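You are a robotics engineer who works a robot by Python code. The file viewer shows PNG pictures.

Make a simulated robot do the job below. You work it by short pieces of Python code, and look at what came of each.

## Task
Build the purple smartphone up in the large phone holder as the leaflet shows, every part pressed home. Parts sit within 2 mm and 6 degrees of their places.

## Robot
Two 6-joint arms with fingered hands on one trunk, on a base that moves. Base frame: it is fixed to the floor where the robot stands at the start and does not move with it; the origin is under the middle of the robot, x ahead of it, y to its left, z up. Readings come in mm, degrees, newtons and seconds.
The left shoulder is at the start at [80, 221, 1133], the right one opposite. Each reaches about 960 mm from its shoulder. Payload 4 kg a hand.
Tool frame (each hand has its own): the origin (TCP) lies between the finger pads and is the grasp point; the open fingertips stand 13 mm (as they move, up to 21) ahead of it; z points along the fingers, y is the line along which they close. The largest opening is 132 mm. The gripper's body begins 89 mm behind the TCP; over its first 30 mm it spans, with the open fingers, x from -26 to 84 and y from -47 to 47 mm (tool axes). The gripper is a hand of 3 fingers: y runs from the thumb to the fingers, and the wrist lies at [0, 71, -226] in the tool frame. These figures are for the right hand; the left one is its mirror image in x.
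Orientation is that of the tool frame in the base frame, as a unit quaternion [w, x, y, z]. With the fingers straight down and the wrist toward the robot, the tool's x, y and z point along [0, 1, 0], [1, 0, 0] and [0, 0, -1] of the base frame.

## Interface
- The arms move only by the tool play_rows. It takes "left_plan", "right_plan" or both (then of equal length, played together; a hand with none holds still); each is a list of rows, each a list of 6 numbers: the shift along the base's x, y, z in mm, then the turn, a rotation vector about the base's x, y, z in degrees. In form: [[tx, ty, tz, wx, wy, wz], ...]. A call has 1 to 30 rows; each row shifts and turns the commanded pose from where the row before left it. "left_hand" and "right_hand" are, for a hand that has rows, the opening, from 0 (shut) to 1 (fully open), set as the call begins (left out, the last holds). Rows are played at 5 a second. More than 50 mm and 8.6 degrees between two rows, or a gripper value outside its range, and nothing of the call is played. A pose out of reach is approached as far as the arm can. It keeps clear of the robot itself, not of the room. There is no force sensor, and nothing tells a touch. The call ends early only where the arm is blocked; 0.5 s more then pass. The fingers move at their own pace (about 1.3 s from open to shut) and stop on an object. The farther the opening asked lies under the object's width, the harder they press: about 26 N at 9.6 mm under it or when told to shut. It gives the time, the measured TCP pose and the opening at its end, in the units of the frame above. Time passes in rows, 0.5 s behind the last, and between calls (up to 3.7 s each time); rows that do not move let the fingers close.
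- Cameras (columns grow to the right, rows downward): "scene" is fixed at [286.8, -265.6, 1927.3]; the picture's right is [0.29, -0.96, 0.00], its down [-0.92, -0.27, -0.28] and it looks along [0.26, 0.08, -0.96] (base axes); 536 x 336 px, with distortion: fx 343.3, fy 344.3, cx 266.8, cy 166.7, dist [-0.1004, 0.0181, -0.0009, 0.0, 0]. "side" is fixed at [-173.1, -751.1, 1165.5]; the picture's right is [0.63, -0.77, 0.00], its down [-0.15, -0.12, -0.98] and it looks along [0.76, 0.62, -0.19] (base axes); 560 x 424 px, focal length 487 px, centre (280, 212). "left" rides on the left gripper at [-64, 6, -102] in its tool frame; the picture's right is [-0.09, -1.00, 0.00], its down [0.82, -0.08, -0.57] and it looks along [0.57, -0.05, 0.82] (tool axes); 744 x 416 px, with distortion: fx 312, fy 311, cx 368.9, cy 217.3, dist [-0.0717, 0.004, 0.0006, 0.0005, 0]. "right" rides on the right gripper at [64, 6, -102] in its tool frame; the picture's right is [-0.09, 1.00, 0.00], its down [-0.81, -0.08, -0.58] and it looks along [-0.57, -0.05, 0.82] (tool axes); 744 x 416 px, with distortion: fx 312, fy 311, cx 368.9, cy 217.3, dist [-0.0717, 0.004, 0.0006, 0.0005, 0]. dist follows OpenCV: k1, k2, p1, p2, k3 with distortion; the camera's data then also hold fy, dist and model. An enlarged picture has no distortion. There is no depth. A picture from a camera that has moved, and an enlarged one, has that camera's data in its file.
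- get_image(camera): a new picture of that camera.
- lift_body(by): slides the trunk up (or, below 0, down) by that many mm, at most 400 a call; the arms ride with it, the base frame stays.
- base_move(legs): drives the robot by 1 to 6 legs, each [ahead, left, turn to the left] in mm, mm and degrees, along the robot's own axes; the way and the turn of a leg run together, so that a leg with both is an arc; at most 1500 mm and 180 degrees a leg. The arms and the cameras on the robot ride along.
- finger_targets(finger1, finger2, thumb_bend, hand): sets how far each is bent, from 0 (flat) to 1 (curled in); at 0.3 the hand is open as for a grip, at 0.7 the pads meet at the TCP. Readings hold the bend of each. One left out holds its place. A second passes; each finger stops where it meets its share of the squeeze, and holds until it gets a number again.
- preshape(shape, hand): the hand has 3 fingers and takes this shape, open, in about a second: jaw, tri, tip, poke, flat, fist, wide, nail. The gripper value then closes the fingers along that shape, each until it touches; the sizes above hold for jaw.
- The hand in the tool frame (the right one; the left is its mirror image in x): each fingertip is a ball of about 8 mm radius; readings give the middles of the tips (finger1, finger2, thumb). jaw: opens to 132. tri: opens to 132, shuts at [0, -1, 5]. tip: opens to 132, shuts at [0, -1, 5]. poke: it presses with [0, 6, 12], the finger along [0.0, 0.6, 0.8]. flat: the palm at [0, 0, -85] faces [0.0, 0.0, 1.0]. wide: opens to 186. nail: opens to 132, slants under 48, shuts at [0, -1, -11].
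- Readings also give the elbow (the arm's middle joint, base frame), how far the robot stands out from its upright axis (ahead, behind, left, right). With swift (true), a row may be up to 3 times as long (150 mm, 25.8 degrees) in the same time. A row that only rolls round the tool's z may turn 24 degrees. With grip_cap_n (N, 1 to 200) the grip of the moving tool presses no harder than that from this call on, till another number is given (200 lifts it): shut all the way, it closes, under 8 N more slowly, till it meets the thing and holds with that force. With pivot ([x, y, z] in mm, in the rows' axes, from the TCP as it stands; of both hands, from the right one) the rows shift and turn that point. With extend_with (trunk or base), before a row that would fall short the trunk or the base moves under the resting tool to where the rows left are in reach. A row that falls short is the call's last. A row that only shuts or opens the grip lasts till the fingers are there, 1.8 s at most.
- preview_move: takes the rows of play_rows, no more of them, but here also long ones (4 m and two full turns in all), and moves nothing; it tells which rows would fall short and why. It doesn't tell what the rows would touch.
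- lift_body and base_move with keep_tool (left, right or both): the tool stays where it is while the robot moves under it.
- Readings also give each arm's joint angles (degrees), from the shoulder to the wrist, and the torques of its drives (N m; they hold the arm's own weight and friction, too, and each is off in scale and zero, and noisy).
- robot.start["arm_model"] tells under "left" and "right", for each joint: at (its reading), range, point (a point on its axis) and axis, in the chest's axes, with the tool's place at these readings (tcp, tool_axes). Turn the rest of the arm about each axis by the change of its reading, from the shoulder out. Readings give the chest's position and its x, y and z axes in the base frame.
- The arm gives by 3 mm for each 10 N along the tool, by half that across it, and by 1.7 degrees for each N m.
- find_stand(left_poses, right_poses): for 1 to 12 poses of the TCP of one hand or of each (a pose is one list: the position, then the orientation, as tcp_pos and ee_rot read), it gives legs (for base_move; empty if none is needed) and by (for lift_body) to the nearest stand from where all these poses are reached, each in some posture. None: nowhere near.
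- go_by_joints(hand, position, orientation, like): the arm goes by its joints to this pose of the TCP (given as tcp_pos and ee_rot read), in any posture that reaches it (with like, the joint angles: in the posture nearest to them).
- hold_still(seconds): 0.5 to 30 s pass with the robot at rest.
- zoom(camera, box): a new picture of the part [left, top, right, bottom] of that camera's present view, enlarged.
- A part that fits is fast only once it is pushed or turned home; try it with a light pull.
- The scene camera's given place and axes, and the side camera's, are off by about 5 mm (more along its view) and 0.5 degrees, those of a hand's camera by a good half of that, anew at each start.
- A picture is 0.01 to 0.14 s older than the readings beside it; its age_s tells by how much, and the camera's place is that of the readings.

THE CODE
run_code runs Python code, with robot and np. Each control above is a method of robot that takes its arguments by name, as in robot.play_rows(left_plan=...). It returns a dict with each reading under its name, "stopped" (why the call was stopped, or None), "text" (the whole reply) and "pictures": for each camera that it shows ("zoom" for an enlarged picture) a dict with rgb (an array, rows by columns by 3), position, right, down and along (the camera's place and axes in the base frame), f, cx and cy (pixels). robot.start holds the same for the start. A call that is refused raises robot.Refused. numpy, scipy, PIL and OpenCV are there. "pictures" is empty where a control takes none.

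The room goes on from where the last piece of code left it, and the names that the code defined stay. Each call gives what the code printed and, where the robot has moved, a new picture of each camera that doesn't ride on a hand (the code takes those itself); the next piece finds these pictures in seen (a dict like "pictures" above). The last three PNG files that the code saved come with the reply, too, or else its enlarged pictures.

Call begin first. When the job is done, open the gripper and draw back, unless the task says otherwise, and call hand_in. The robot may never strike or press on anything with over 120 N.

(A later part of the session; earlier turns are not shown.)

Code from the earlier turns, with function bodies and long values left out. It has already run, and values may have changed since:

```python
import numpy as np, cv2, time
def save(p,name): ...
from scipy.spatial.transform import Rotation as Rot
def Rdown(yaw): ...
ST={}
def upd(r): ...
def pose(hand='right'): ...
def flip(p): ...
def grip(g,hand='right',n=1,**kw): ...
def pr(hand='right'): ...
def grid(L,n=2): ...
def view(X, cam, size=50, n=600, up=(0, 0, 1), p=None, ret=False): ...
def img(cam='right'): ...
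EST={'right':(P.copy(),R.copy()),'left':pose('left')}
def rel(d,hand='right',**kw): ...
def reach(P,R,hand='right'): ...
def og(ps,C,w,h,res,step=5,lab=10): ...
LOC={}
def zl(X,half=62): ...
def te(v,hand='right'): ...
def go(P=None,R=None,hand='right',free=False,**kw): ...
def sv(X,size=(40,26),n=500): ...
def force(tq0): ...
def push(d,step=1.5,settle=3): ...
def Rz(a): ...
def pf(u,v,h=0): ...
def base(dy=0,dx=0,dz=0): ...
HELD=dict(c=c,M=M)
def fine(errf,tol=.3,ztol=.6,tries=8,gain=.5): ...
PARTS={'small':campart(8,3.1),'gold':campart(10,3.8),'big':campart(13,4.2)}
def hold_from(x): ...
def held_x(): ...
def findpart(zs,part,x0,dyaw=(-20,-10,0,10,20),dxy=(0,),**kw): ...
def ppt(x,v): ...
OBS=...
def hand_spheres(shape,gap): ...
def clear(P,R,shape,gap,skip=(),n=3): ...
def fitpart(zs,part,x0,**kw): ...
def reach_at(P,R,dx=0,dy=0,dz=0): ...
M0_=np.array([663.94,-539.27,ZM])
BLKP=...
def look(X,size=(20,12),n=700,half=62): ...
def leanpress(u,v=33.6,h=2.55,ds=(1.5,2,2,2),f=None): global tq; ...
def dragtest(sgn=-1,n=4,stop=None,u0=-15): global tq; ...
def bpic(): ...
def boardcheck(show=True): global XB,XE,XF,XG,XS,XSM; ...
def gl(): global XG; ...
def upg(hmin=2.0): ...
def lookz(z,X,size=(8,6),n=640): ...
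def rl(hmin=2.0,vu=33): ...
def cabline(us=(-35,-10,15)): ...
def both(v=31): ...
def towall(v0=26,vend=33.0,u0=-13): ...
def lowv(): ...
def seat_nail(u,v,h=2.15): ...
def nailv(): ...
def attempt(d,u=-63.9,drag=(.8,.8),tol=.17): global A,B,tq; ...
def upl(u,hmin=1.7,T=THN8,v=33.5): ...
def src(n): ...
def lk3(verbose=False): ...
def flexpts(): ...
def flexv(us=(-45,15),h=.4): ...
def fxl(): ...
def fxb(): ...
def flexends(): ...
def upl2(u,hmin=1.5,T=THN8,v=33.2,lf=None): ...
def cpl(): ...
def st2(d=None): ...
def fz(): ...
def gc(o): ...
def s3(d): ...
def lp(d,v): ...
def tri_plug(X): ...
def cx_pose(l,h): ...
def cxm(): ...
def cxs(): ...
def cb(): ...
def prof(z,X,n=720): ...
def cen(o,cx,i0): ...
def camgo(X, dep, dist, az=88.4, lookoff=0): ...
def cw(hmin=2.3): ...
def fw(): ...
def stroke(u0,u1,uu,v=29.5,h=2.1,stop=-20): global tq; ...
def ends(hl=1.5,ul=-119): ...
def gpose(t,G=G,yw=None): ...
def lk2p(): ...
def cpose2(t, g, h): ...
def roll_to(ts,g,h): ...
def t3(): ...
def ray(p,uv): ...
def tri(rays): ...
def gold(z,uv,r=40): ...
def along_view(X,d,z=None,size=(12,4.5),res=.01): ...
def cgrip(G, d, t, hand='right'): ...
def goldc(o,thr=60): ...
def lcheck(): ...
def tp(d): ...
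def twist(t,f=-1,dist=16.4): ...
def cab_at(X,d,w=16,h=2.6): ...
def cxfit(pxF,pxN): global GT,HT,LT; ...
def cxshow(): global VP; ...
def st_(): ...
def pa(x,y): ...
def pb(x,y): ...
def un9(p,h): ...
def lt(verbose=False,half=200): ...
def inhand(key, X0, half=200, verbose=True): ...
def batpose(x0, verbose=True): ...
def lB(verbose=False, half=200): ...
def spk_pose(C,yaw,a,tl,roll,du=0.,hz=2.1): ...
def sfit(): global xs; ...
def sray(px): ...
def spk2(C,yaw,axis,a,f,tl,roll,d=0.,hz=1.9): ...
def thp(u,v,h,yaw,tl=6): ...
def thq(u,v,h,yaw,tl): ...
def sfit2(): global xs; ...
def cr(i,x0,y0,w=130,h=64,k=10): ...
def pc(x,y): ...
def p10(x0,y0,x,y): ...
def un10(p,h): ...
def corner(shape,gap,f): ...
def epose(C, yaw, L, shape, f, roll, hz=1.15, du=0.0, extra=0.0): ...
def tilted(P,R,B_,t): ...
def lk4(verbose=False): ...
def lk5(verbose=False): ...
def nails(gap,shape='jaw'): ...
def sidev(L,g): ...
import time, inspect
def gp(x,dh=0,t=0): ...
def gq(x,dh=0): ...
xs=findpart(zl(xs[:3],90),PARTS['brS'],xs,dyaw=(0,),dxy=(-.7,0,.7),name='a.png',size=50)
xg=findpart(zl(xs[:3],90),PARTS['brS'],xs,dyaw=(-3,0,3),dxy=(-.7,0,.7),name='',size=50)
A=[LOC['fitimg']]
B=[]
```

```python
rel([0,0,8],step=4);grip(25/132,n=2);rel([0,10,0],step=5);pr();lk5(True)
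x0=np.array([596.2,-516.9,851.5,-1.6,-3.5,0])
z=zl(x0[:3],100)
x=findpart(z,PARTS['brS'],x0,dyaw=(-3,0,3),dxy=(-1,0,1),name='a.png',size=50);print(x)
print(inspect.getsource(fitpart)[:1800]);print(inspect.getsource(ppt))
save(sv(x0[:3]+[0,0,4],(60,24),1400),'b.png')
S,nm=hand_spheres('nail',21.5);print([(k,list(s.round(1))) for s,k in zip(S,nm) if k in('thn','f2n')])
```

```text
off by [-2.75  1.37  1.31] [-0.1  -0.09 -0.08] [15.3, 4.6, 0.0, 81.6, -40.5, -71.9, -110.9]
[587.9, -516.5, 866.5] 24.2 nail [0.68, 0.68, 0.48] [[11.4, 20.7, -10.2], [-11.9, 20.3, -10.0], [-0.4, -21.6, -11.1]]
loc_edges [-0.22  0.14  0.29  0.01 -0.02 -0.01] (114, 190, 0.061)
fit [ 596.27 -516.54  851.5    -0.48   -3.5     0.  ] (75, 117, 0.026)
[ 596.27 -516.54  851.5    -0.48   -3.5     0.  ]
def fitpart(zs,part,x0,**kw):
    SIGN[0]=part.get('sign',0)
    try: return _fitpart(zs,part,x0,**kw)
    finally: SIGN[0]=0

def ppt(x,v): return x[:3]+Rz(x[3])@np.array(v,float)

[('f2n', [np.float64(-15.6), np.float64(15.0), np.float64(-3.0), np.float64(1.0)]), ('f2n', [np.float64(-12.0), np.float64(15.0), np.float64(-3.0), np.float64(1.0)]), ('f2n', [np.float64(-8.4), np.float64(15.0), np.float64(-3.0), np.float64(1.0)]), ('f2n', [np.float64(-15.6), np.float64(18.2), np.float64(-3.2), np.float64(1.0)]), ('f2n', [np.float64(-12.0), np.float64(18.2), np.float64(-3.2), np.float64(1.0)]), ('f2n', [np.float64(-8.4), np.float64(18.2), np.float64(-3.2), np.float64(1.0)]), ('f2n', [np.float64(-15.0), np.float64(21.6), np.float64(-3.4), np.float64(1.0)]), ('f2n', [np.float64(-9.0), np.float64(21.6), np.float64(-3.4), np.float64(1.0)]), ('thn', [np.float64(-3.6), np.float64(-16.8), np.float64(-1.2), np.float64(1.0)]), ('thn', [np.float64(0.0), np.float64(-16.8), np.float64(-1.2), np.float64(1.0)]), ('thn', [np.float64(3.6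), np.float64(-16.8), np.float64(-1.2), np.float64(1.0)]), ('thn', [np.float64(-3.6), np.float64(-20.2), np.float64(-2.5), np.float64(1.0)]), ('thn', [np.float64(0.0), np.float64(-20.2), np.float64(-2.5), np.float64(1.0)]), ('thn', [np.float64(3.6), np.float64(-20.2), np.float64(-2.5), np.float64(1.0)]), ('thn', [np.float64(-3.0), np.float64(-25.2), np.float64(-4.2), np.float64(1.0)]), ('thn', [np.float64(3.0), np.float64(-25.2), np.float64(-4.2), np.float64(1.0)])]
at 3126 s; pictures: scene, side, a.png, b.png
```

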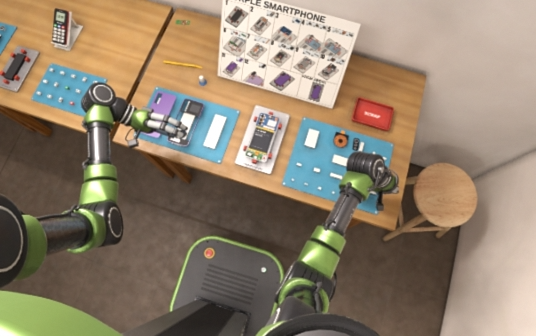

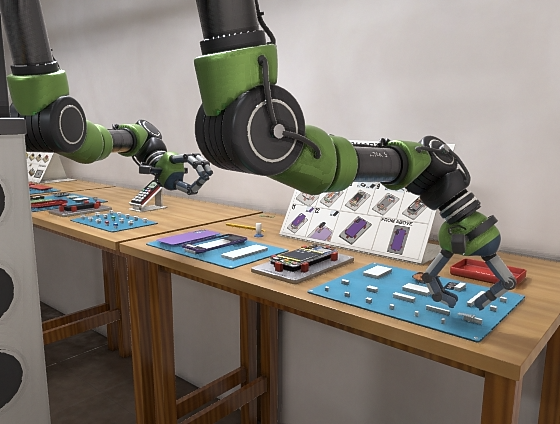

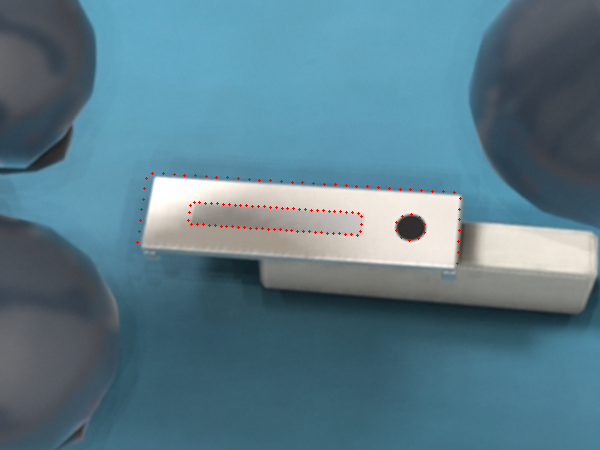

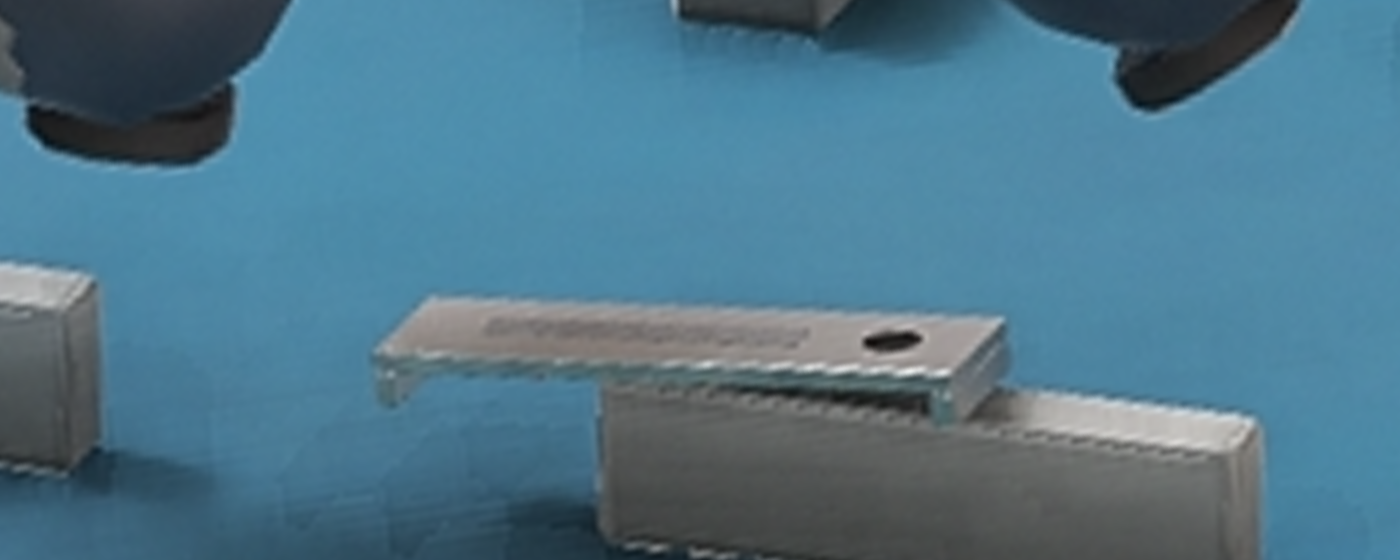

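```python
for t,zz in ((-5,851.1),(5,851.1),(-5,851.4)):
    x=findpart(z,PARTS['brS'],[596.2,-516.6,zz,-1,t,0],dyaw=(0,),dxy=(-.5,0,.5),name='a.png' if (t,zz)==(-5,851.1) else '',size=50)
    if (t,zz)==(-5,851.1): xs=x.copy()
for dy,dz in ((0,0),(-200,0),(-260,0),(-260,-40),(-300,0),(-300,-40)):
    print(dy,dz,[round(reach_at(P,Rdown(y),0,dy,dz)[0]) for P,y in (([596,-517,850],178),([596,-517,885],178),(pf(-35,0,3),178),(pf(-35,0,35),178),(pf(-35,0,3),100),(pf(-35,0,35),100))])
print([[round(float(v),1) if not isinstance(v,str) else v for v in b] for b in BLKP['boxes']],M0_)
print(OBS.keys())
```

```text
fit [ 596.55 -516.56  851.1    -0.55   -5.      0.  ] (76, 117, 0.034)
fit [ 596.25 -516.58  851.1    -0.24    5.      0.  ] (89, 117, 0.02)
fit [ 596.39 -516.54  851.4    -0.58   -5.      0.  ] (75, 117, 0.031)
0 0 [-72, -76, 32, 29, 19, 14]
-200 0 [1, 0, 22, 33, -35, -23]
-260 0 [15, 13, -12, 5, -61, -49]
-260 -40 [13, 11, 11, 24, -47, -36]
-300 0 [23, 20, -32, -18, -80, -68]
-300 -40 [20, 18, -15, -2, -65, -55]
[[-0.0, -0.0, 5.7, 11.2, 0.1, 7.8, 1.2, 'fnlr'], [54.2, -0.0, 5.7, 11.2, 0.1, 7.8, 1.2, 'fnlr'], [27.2, 37.7, 74.3, 6.9, 0.1, 7.8, 1.2, 'fnlr']] [ 663.94 -539.27  844.3 ]
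dict_keys(['p_gold', 'p_small', 'gb', 'brL', 'brS', 'front', 'p_big', 'big', 'p_shield', 'p_spk', 'p_mot', 'ear', 'p_mb', 'shield', 'spk', 'mot', 'board', 'wallL', 'wallR', 'wallT', 'wallB', 'cl1', 'cl2', 'cl3', 'cl4', 'cl5', 'cl6', 'small', 'gold', 'small_c', 'big_c', 'gold_c', 'big_l', 'big_l2', 'usb', 'p_front', 'p_ear', 'p_gb', 'mot_c', 'p_lens', 'p_flex', 'p_cx1', 'p_cx2', 'lens', 'flex_u', 'flex_l', 'plate', 'bat', 'cx_l', 'cx_u', 'tab', 'chasis_corner', 'floor_n', 'floor_c', 'floor'])
at 3126 s; pictures: a.png
```

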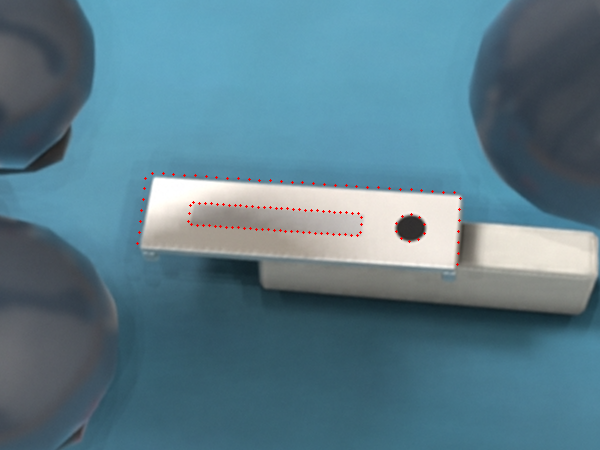

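```python
xs=findpart(z,PARTS['brS'],[596.2,-516.6,851.1,-1,0,-5],dyaw=(0,),dxy=(-.5,0,.5),name='a.png',size=50);XS0=xs.copy()
go([600,-500,950],Rdown(95),step=15);upd(robot.preshape(shape='jaw',hand='right'));grip(.2,grip_cap_n=3)
go([600,-330,960],Rdown(110),step=25);base(dy=-260)
go([597,-517,930],Rdown(178.8),step=20,astep=8);go([597,-517,885],step=10);pr()
save(flip(img()),'c.png')
for i in range(2):
    try: lk5(True);print(EST['right'][0],pose()[0])
    except Exception as e: print(e)
x=findpart(zl(xs[:3],100),PARTS['brS'],xs,dyaw=(0,),dxy=(-1.5,0,1.5),name='b.png',size=60)
```

```text
fit [ 596.33 -516.82  851.1    -3.37    0.     -5.  ] (108, 117, 0.038)
off by [-1.3 -1.7  2.3] [-0.09 -0.13  0.15] [-11.2, 1.2, 0.0, 101.8, -39.8, -94.2, -105.0]
None [113.0, -377.6, 0.2]
chest [ 114.5 -377.4 1521.4]
[597.2, -518.1, 884.6] 28.6 jaw [0.62, 0.62, 0.61] [[12.1, 21.1, 5.5], [-12.1, 21.1, 4.4], [0.2, -22.1, 4.1]]
loc_edges [-0.06 -0.43 -0.85 -0.    0.01  0.01] (136, 185, 0.029)
[ 596.97 -517.76  884.03] [ 597.2 -518.1  884.6]
loc_edges [ 0.1   0.01 -0.05  0.01  0.01  0.01] (138, 183, 0.039)
[ 597.04 -517.74  883.98] [ 597.2 -518.1  884.6]
fit [ 597.18 -516.89  851.1    -3.77    0.     -5.  ] (60, 117, 0.029)
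at 3141 s; pictures: scene, side, a.png, c.png, b.png
```

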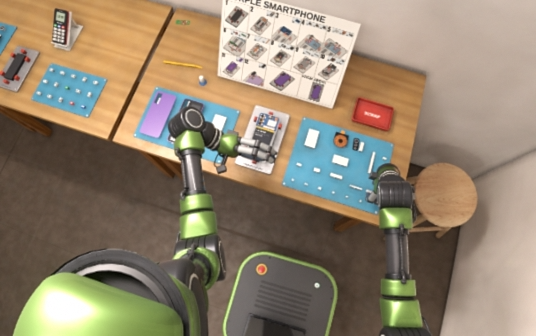

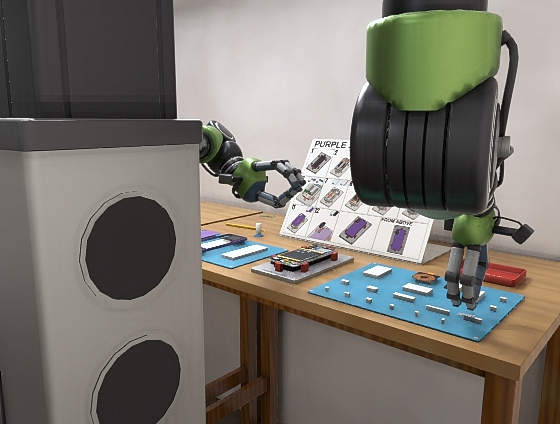

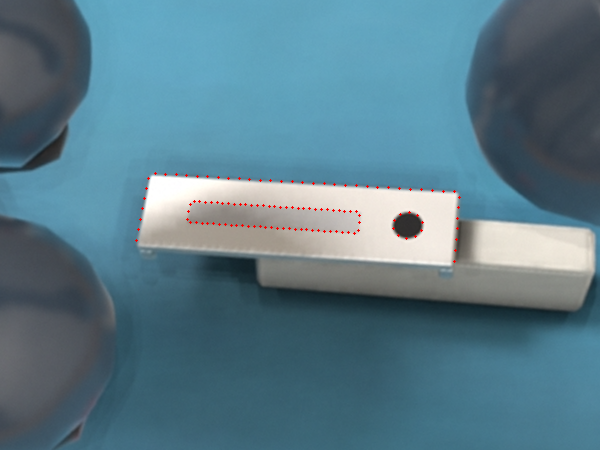

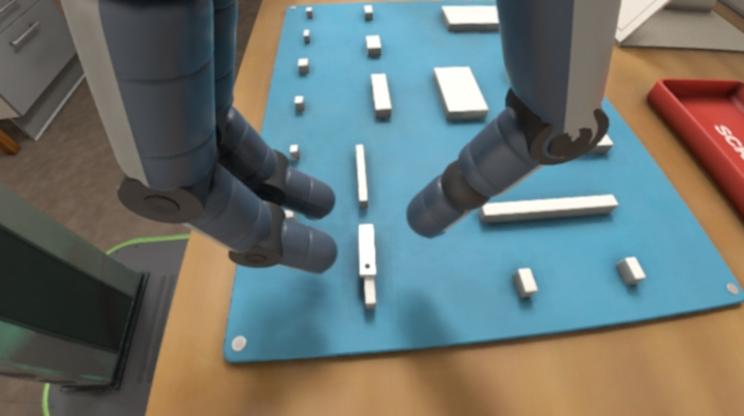

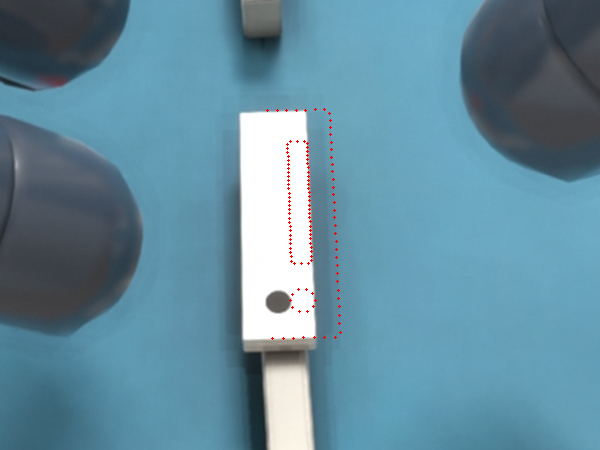

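```python
PARTS['brS2']=dict(h=2.1,boxes=[(0,0,6.95,26.3,2.1,2.1,.5,'fnl')],circles=[(0,-9.15,1.22,2.12)])
z=zl([595,-500,853],150)
xs=findpart(zl(xs[:3],100),PARTS['brS2'],xs+[-2.4,0,0,0,0,0],dyaw=(0,),dxy=(-.7,0,.7),name='b.png',size=60)
save(og([z],[595,-495,852.25],110,24,.08,2,10),'a.png')
save(sv([595,-500,852],(100,30),1400),'c.png')
print(OBS['brL'],OBS['brS'],OBS['gb'],OBS['p_gb'])
```

```text
fit [ 594.75 -516.77  851.1    -3.57    0.     -5.  ] (75, 75, 0.022)
(596.5, -470, 7.5, 42, -1.6, 855.3) (595, -526.5, 7.5, 30, -1.6, 855.3) (np.float64(603.1338730852336), np.float64(-126.15116260192391), 19, 54.6, -1.6, np.float64(867.2)) (615, -402, 11.5, 44, -1.6, 852.3)
at 3141 s; pictures: b.png, a.png, c.png
```

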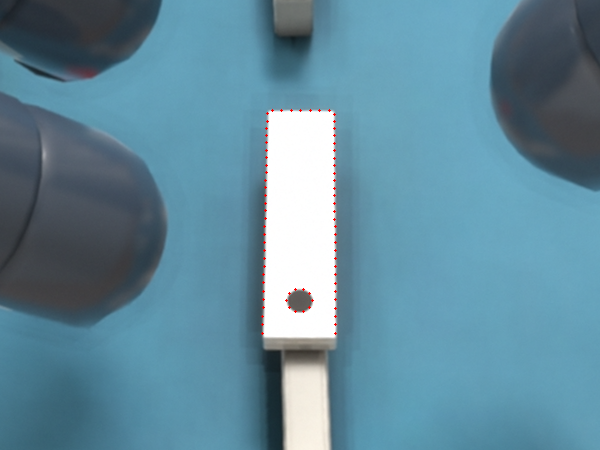

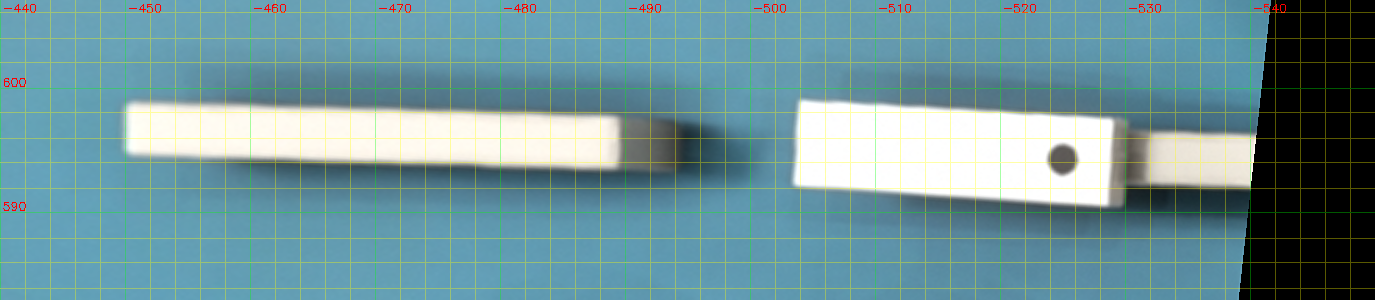

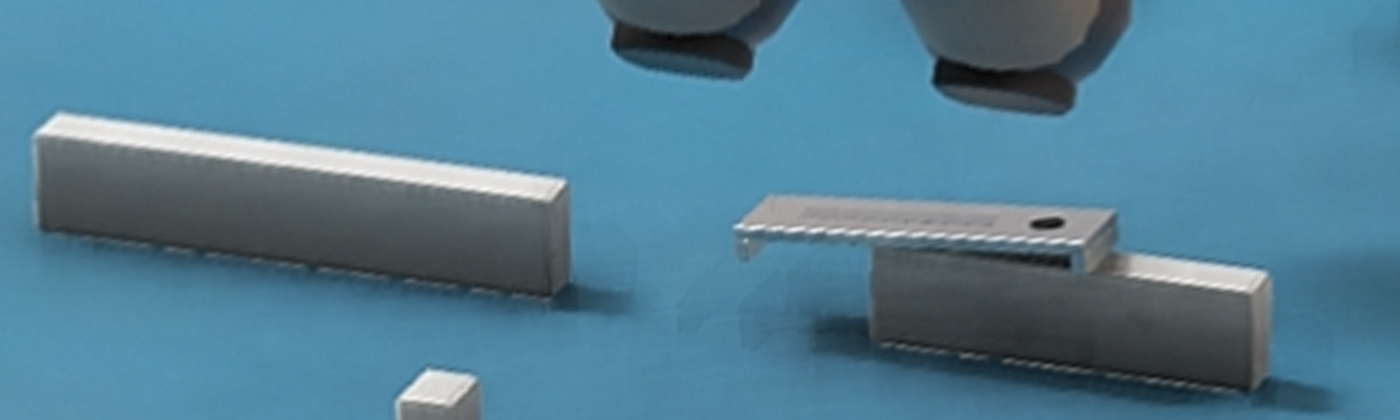

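```python
def bg(x,zc=854.3,roll=-2):
    R=Rot.from_rotvec(Rz(x[3])@[roll,0,0],degrees=True).as_matrix()@Rdown(180+x[3]);return np.r_[x[:2],zc]-R@[0,-.5,4.65],R
Pp,Rp=bg(xs);S,nm=hand_spheres('jaw',8);C=Pp+S[:,:3]@Rp.T;print({k:round(float((C[:,2]-S[:,3])[np.array(nm)==k].min()),1) for k in set(nm)},clear(Pp,Rp,'jaw',16,skip=('brS',)))
grip(16/132,n=2);pr()
go(Pp+[0,0,12],Rp,step=5,astep=2);lk5(True);xs=findpart(zl(xs[:3],100),PARTS['brS2'],xs,dyaw=(0,),dxy=(-.7,0,.7));Pp,Rp=bg(xs)
go(Pp+[0,0,4],Rp,step=3);tq=ST['right_joint torques']
fine(lambda:(lk5() and Pp+[0,0,1.0]-EST['right'][0]),tol=.4,ztol=.35,gain=.7,tries=6);pr();print(force(tq))
xs=findpart(zl(xs[:3],100),PARTS['brS2'],xs,dyaw=(0,),dxy=(-.7,0,.7),name='a.png',size=60)
save(sv([590,-517,851],(70,30),1400),'b.png')
```

```text
{'f1n': 844.3, 'f1': 846.4, 'th': 846.0, 'f2': 845.5, 'f2n': 843.5, 'thn': 843.8} [(7.9, 'p_front', 'f2'), (10.7, 'brL', 'f2'), (32.6, 'p_flex', 'th')]
[597.2, -518.0, 884.1] 16.2 jaw [0.66, 0.66, 0.65] [[12.2, 14.5, 4.5], [-11.8, 15.1, 4.9], [0.3, -16.5, 3.2]]
loc_edges [-0.04  0.54  0.39  0.01  0.02 -0.01] (125, 183, 0.025)
fit [ 594.82 -516.82  851.1    -3.44    0.     -5.  ] (75, 75, 0.023)
  e [ 0.14 -0.15 -3.01];  e [-0.16  0.4  -1.15];  e [ 0.03  0.1  -0.38];  e [-0.   -0.07  0.09]; ok
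[594.3, -515.7, 859.6] 17.1 jaw [0.65, 0.65, 0.65] [[11.5, 16.3, 5.3], [-12.4, 15.9, 5.2], [-0.4, -17.0, 3.7]]
-0.6584739793123765
fit [ 594.88 -516.66  851.1    -3.54    0.     -5.  ] (75, 75, 0.008)
at 3148 s; pictures: scene, side, a.png, b.png
```

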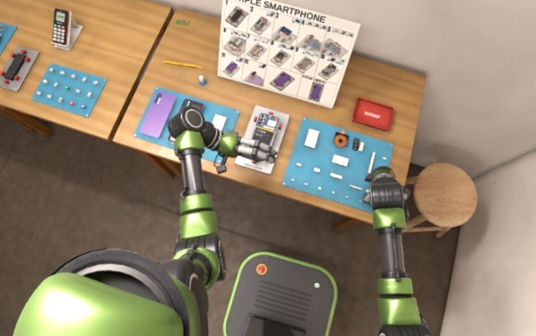

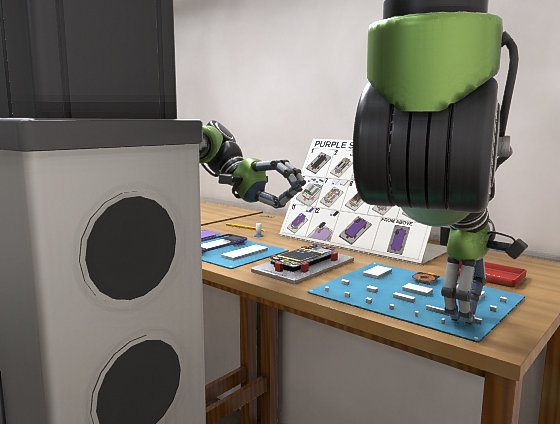

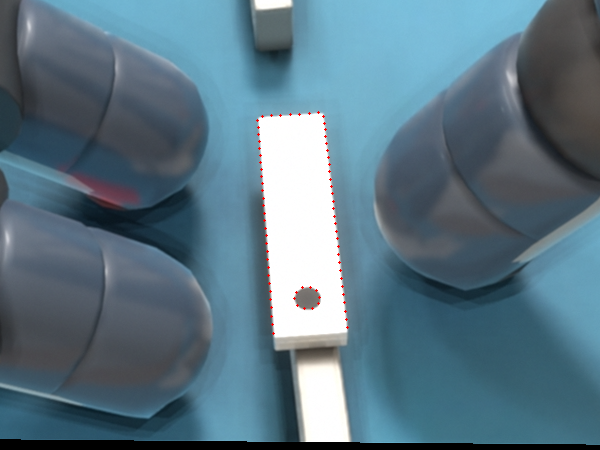

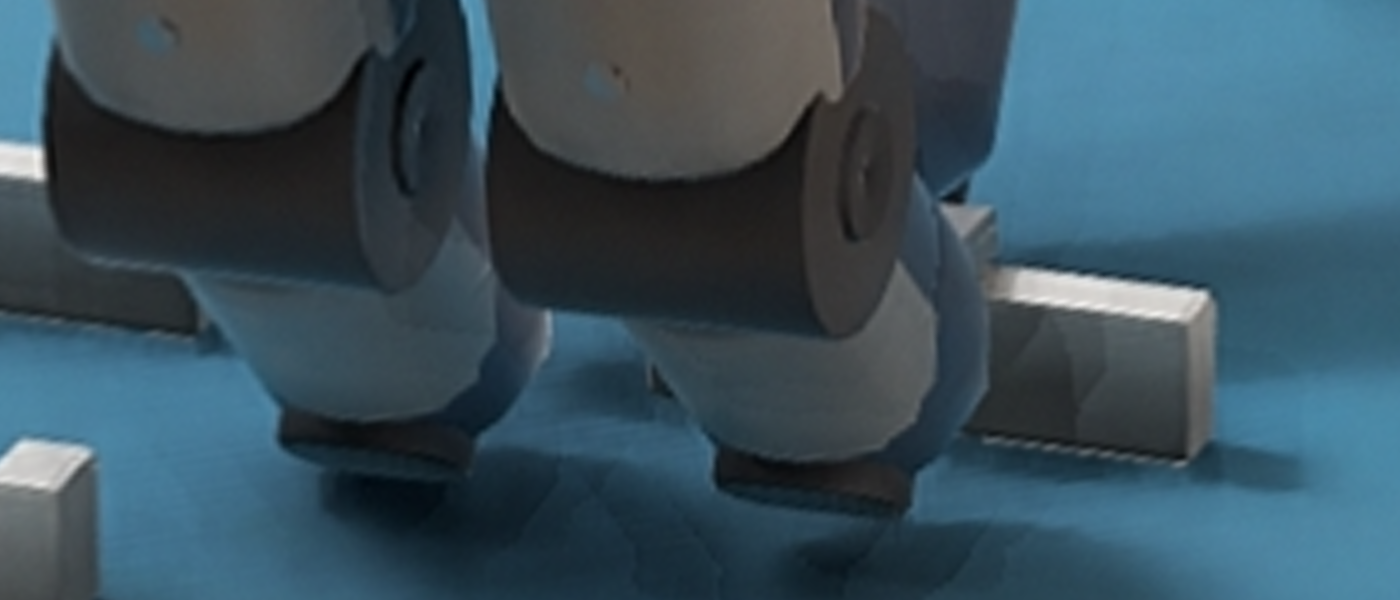

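```python
push([0,0,-.4],step=.4);grip(0.0,grip_cap_n=3,n=1);grip(0.,n=3);pr();lk5()
A=[look(xs[:3]+[0,0,2],(50,36),700)];B=[sv([590,-517,853],(70,24),1200)]
hold_from(xs)
push([0,0,4],step=1);pr();lk5();A.append(look(te(HELD['c'])+[0,0,2],(50,36),700));B.append(sv([590,-517,853],(70,24),1200))
save(grid(A),'a.png');save(np.vstack(B),'b.png')
```

```text
[594.6, -515.6, 858.9] 4.7 jaw [0.69, 0.69, 0.68] [[11.9, 9.8, 5.0], [-11.6, 9.0, 6.2], [-0.6, -10.7, 4.3]]
in tool [-0.07 -0.6   8.29]
[594.1, -516.5, 862.8] 2.8 jaw [0.7, 0.71, 0.69] [[12.4, 8.0, 4.4], [-12.4, 5.8, 4.4], [-0.1, -9.8, 3.1]]
at 3153 s; pictures: scene, side, a.png, b.png
```

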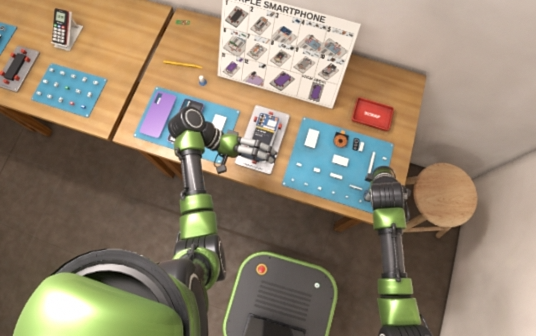

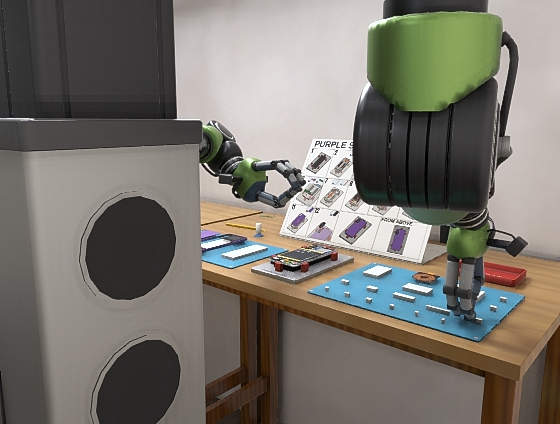

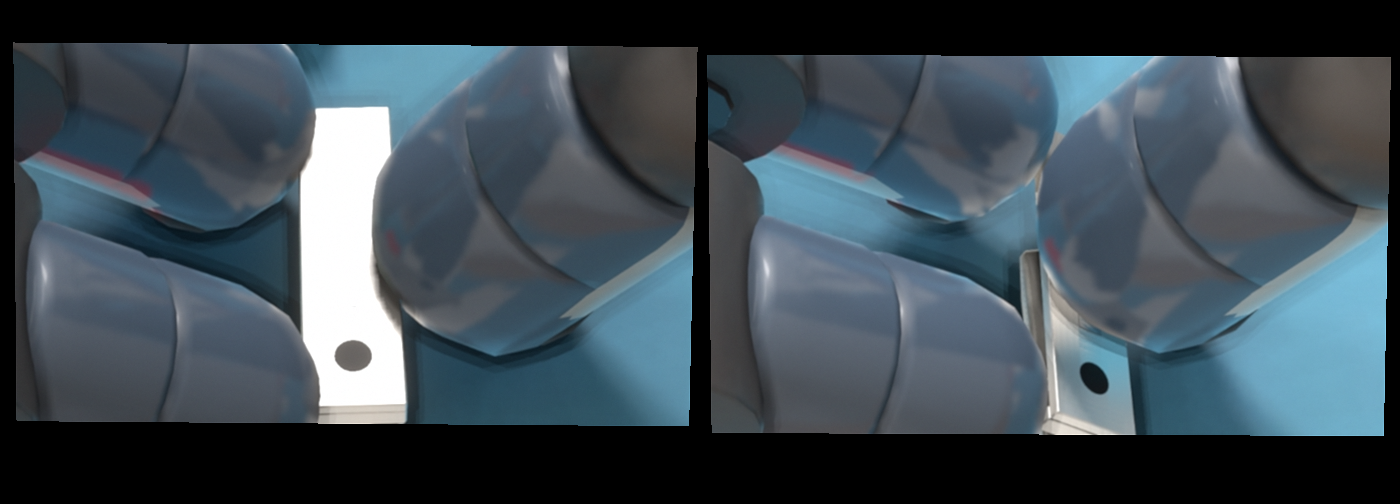

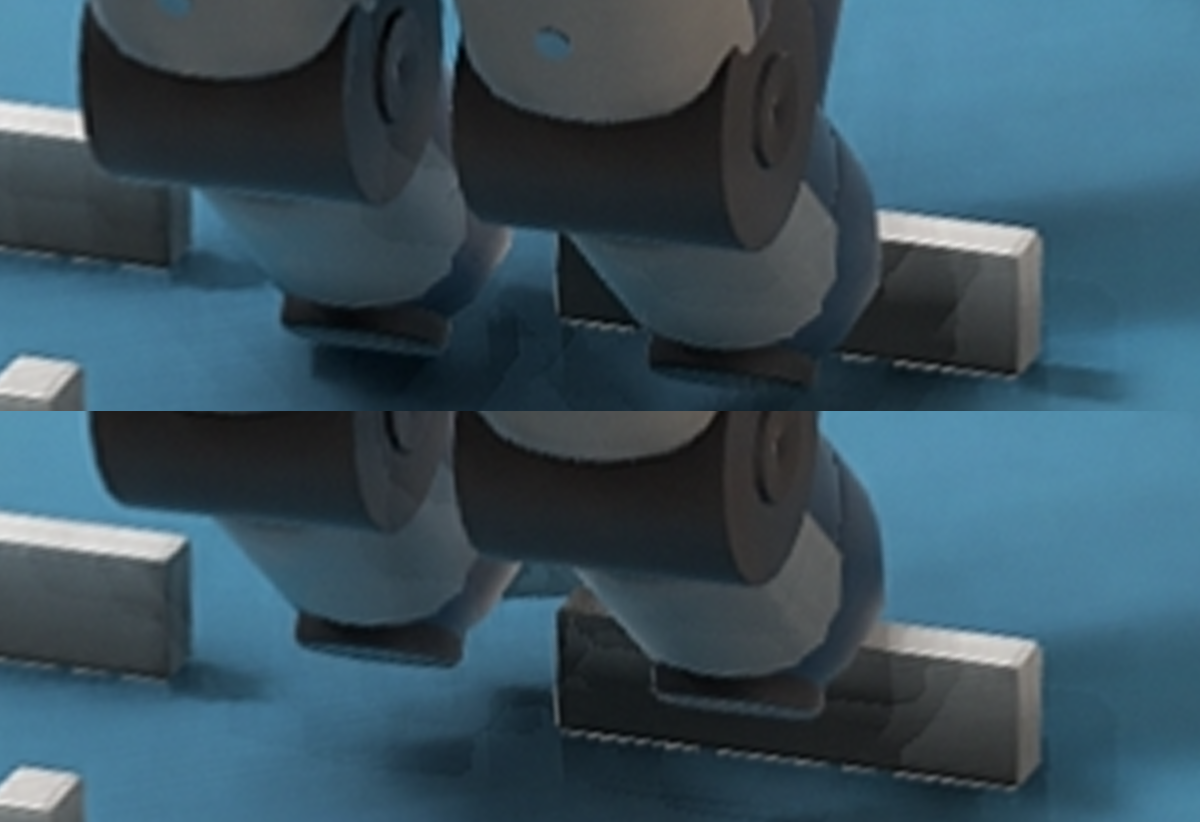

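```python
upd(robot.hold_still(seconds=1));pr();lk5()
save(look(te(HELD['c'])+[0,-4,0],(36,36),1000),'a.png');save(sv([595,-517,855],(60,30),1400),'b.png')
save(view([595,-517,855],'scene',(80,80),700),'c.png')
```

```text
[594.2, -516.4, 862.9] 2.1 jaw [0.7, 0.71, 0.69] [[12.4, 8.0, 4.4], [-12.4, 5.8, 4.4], [0.1, -7.3, 4.0]]
at 3154 s; pictures: scene, side, a.png, b.png, c.png
```

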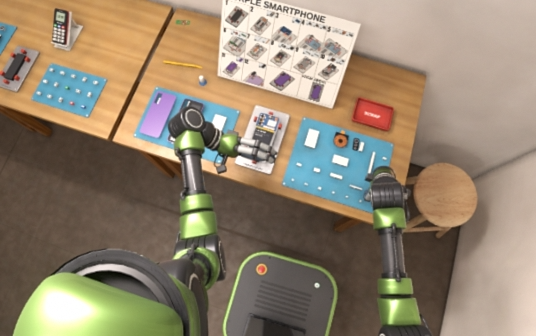

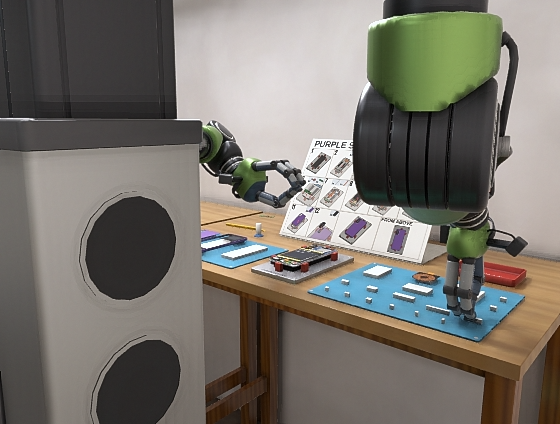

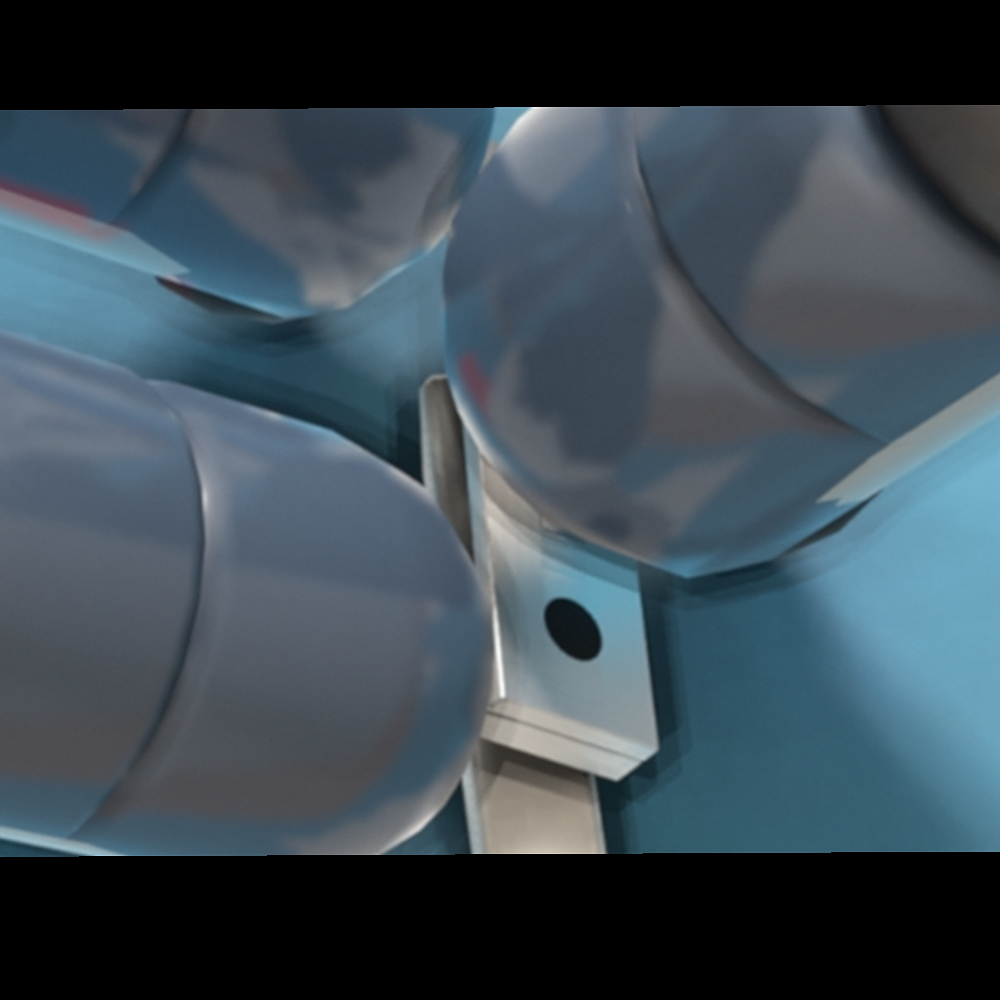

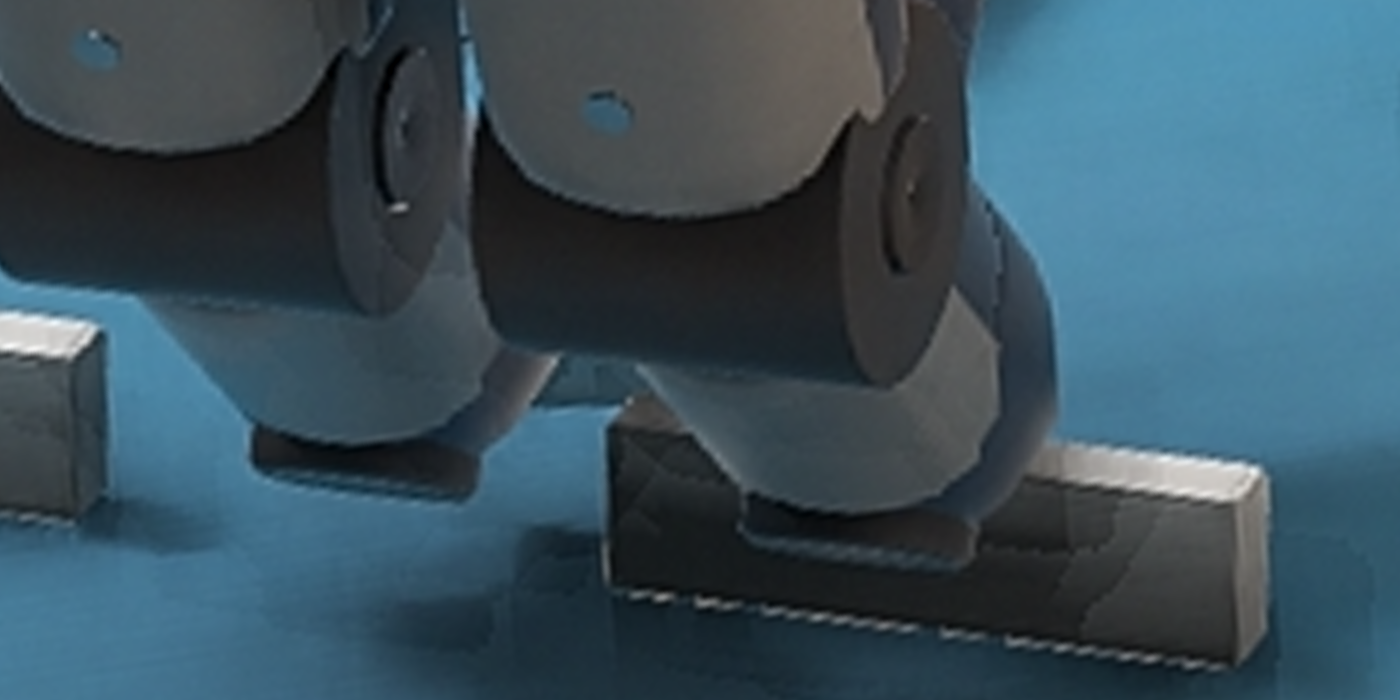

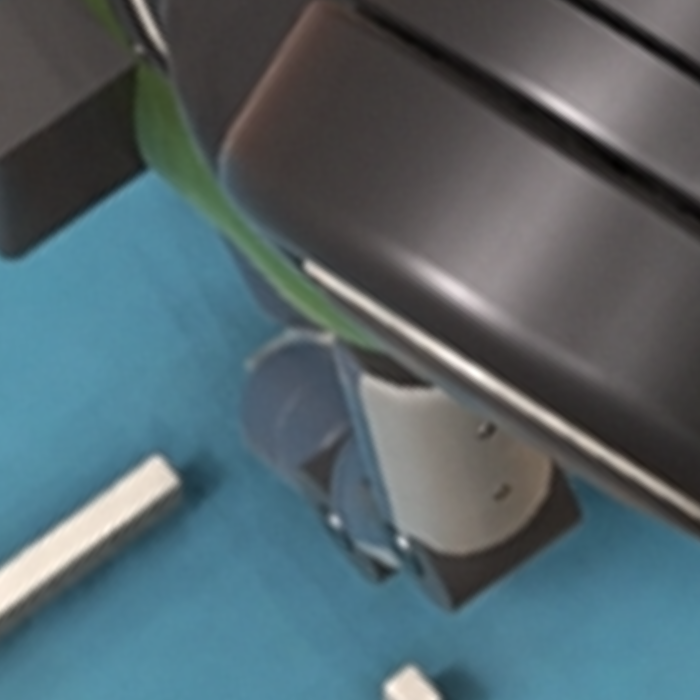

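```python
print(OBS['p_mb']);cx,cy=OBS['p_mb'][:2]
Rn=Rdown(178.4);print(reach([cx,cy,866],Rn)[0],reach([cx,cy,880],Rn)[0])
push([0,0,12],step=3,settle=0);pr();A=[look(te(HELD['c'])+[0,-4,0],(36,36),600)]
go([cx,cy,876],Rn,step=12,astep=2);pr();A.append(look(te(HELD['c'])+[0,-4,0],(36,36),600))
save(grid(A),'a.png');save(flip(img()),'c.png');save(sv([cx,cy,860],(100,45),1200),'b.png')
```

```text
(670, -402, 31, 51, -1.6, 852.3)
28.96521771568726 27.720146616280203
[592.8, -515.9, 875.3] 0.0 jaw [0.71, 0.71, 0.71] [[12.2, 5.8, 3.5], [-12.4, 4.4, 6.1], [0.0, -7.1, 2.7]]
[670.0, -401.4, 876.5] 0.0 jaw [0.71, 0.72, 0.72] [[12.2, 5.3, 4.1], [-12.5, 3.9, 4.4], [-0.1, -5.9, 2.6]]
at 3158 s; pictures: scene, side, a.png, c.png, b.png
```

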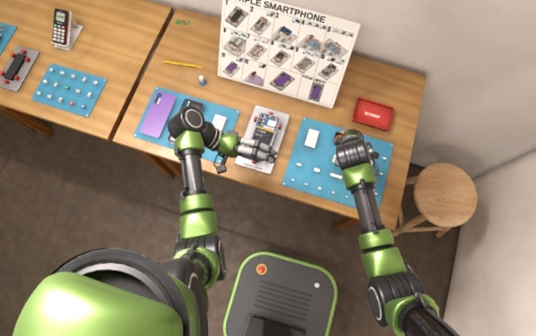

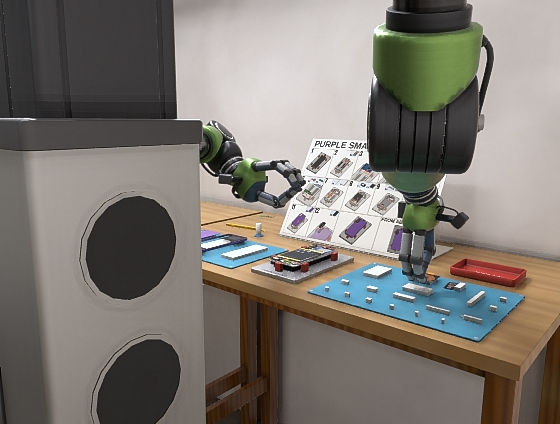

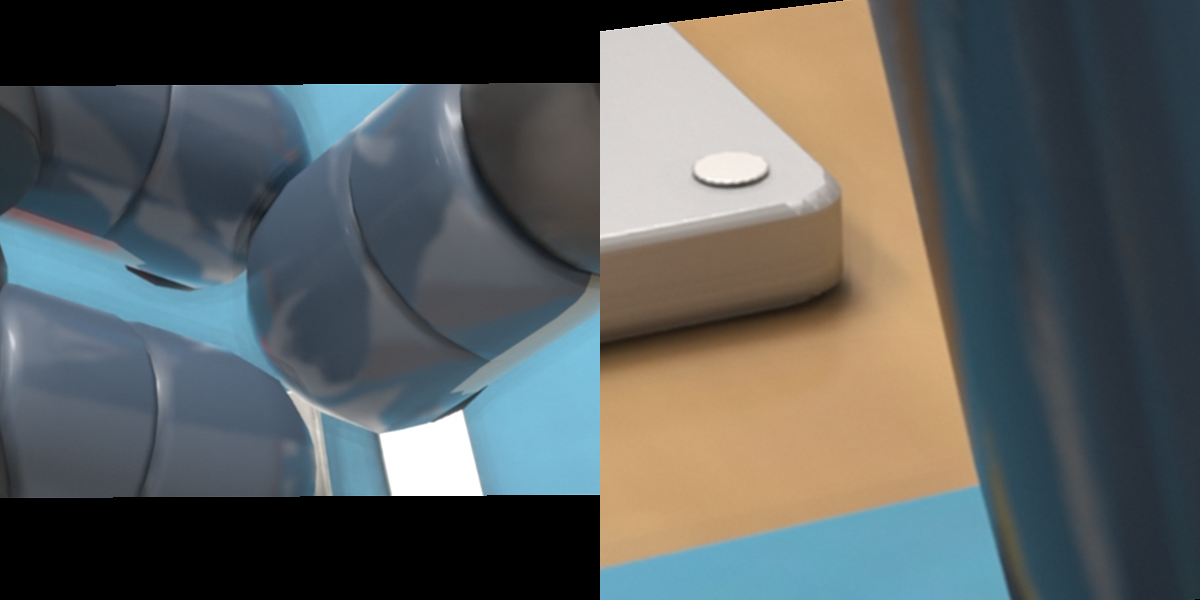

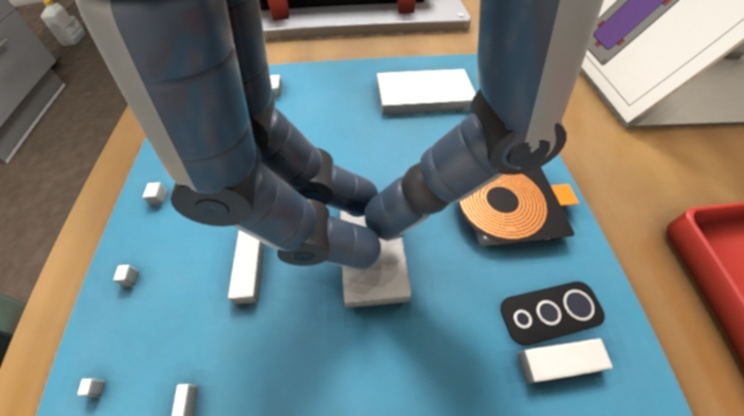

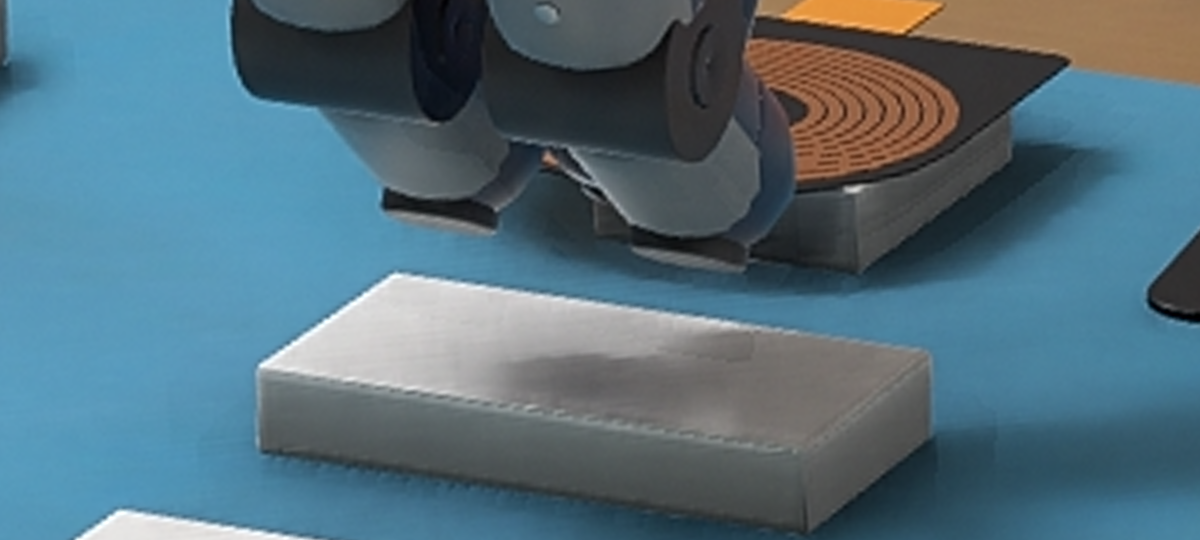

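```python
go([605,-520,888],Rn,step=15,right_hand=.35);pr();lk5(True)
z=zl([605,-518,846.4],130);save(og([z],[602,-520,846.4],60,36,.05,2,10),'a.png');save(flip(LOC['p']),'c.png');save(sv([605,-517,848],(80,30),1400),'b.png')
```

```text
[604.7, -519.9, 888.7] 46.2 jaw [0.56, 0.56, 0.56] [[12.1, 31.0, 5.1], [-11.5, 30.8, 6.1], [1.0, -31.9, 4.2]]
loc_edges [-0.63  0.38  0.98  0.01  0.01  0.01] (118, 162, 0.028)
at 3161 s; pictures: scene, side, a.png, c.png, b.png
```

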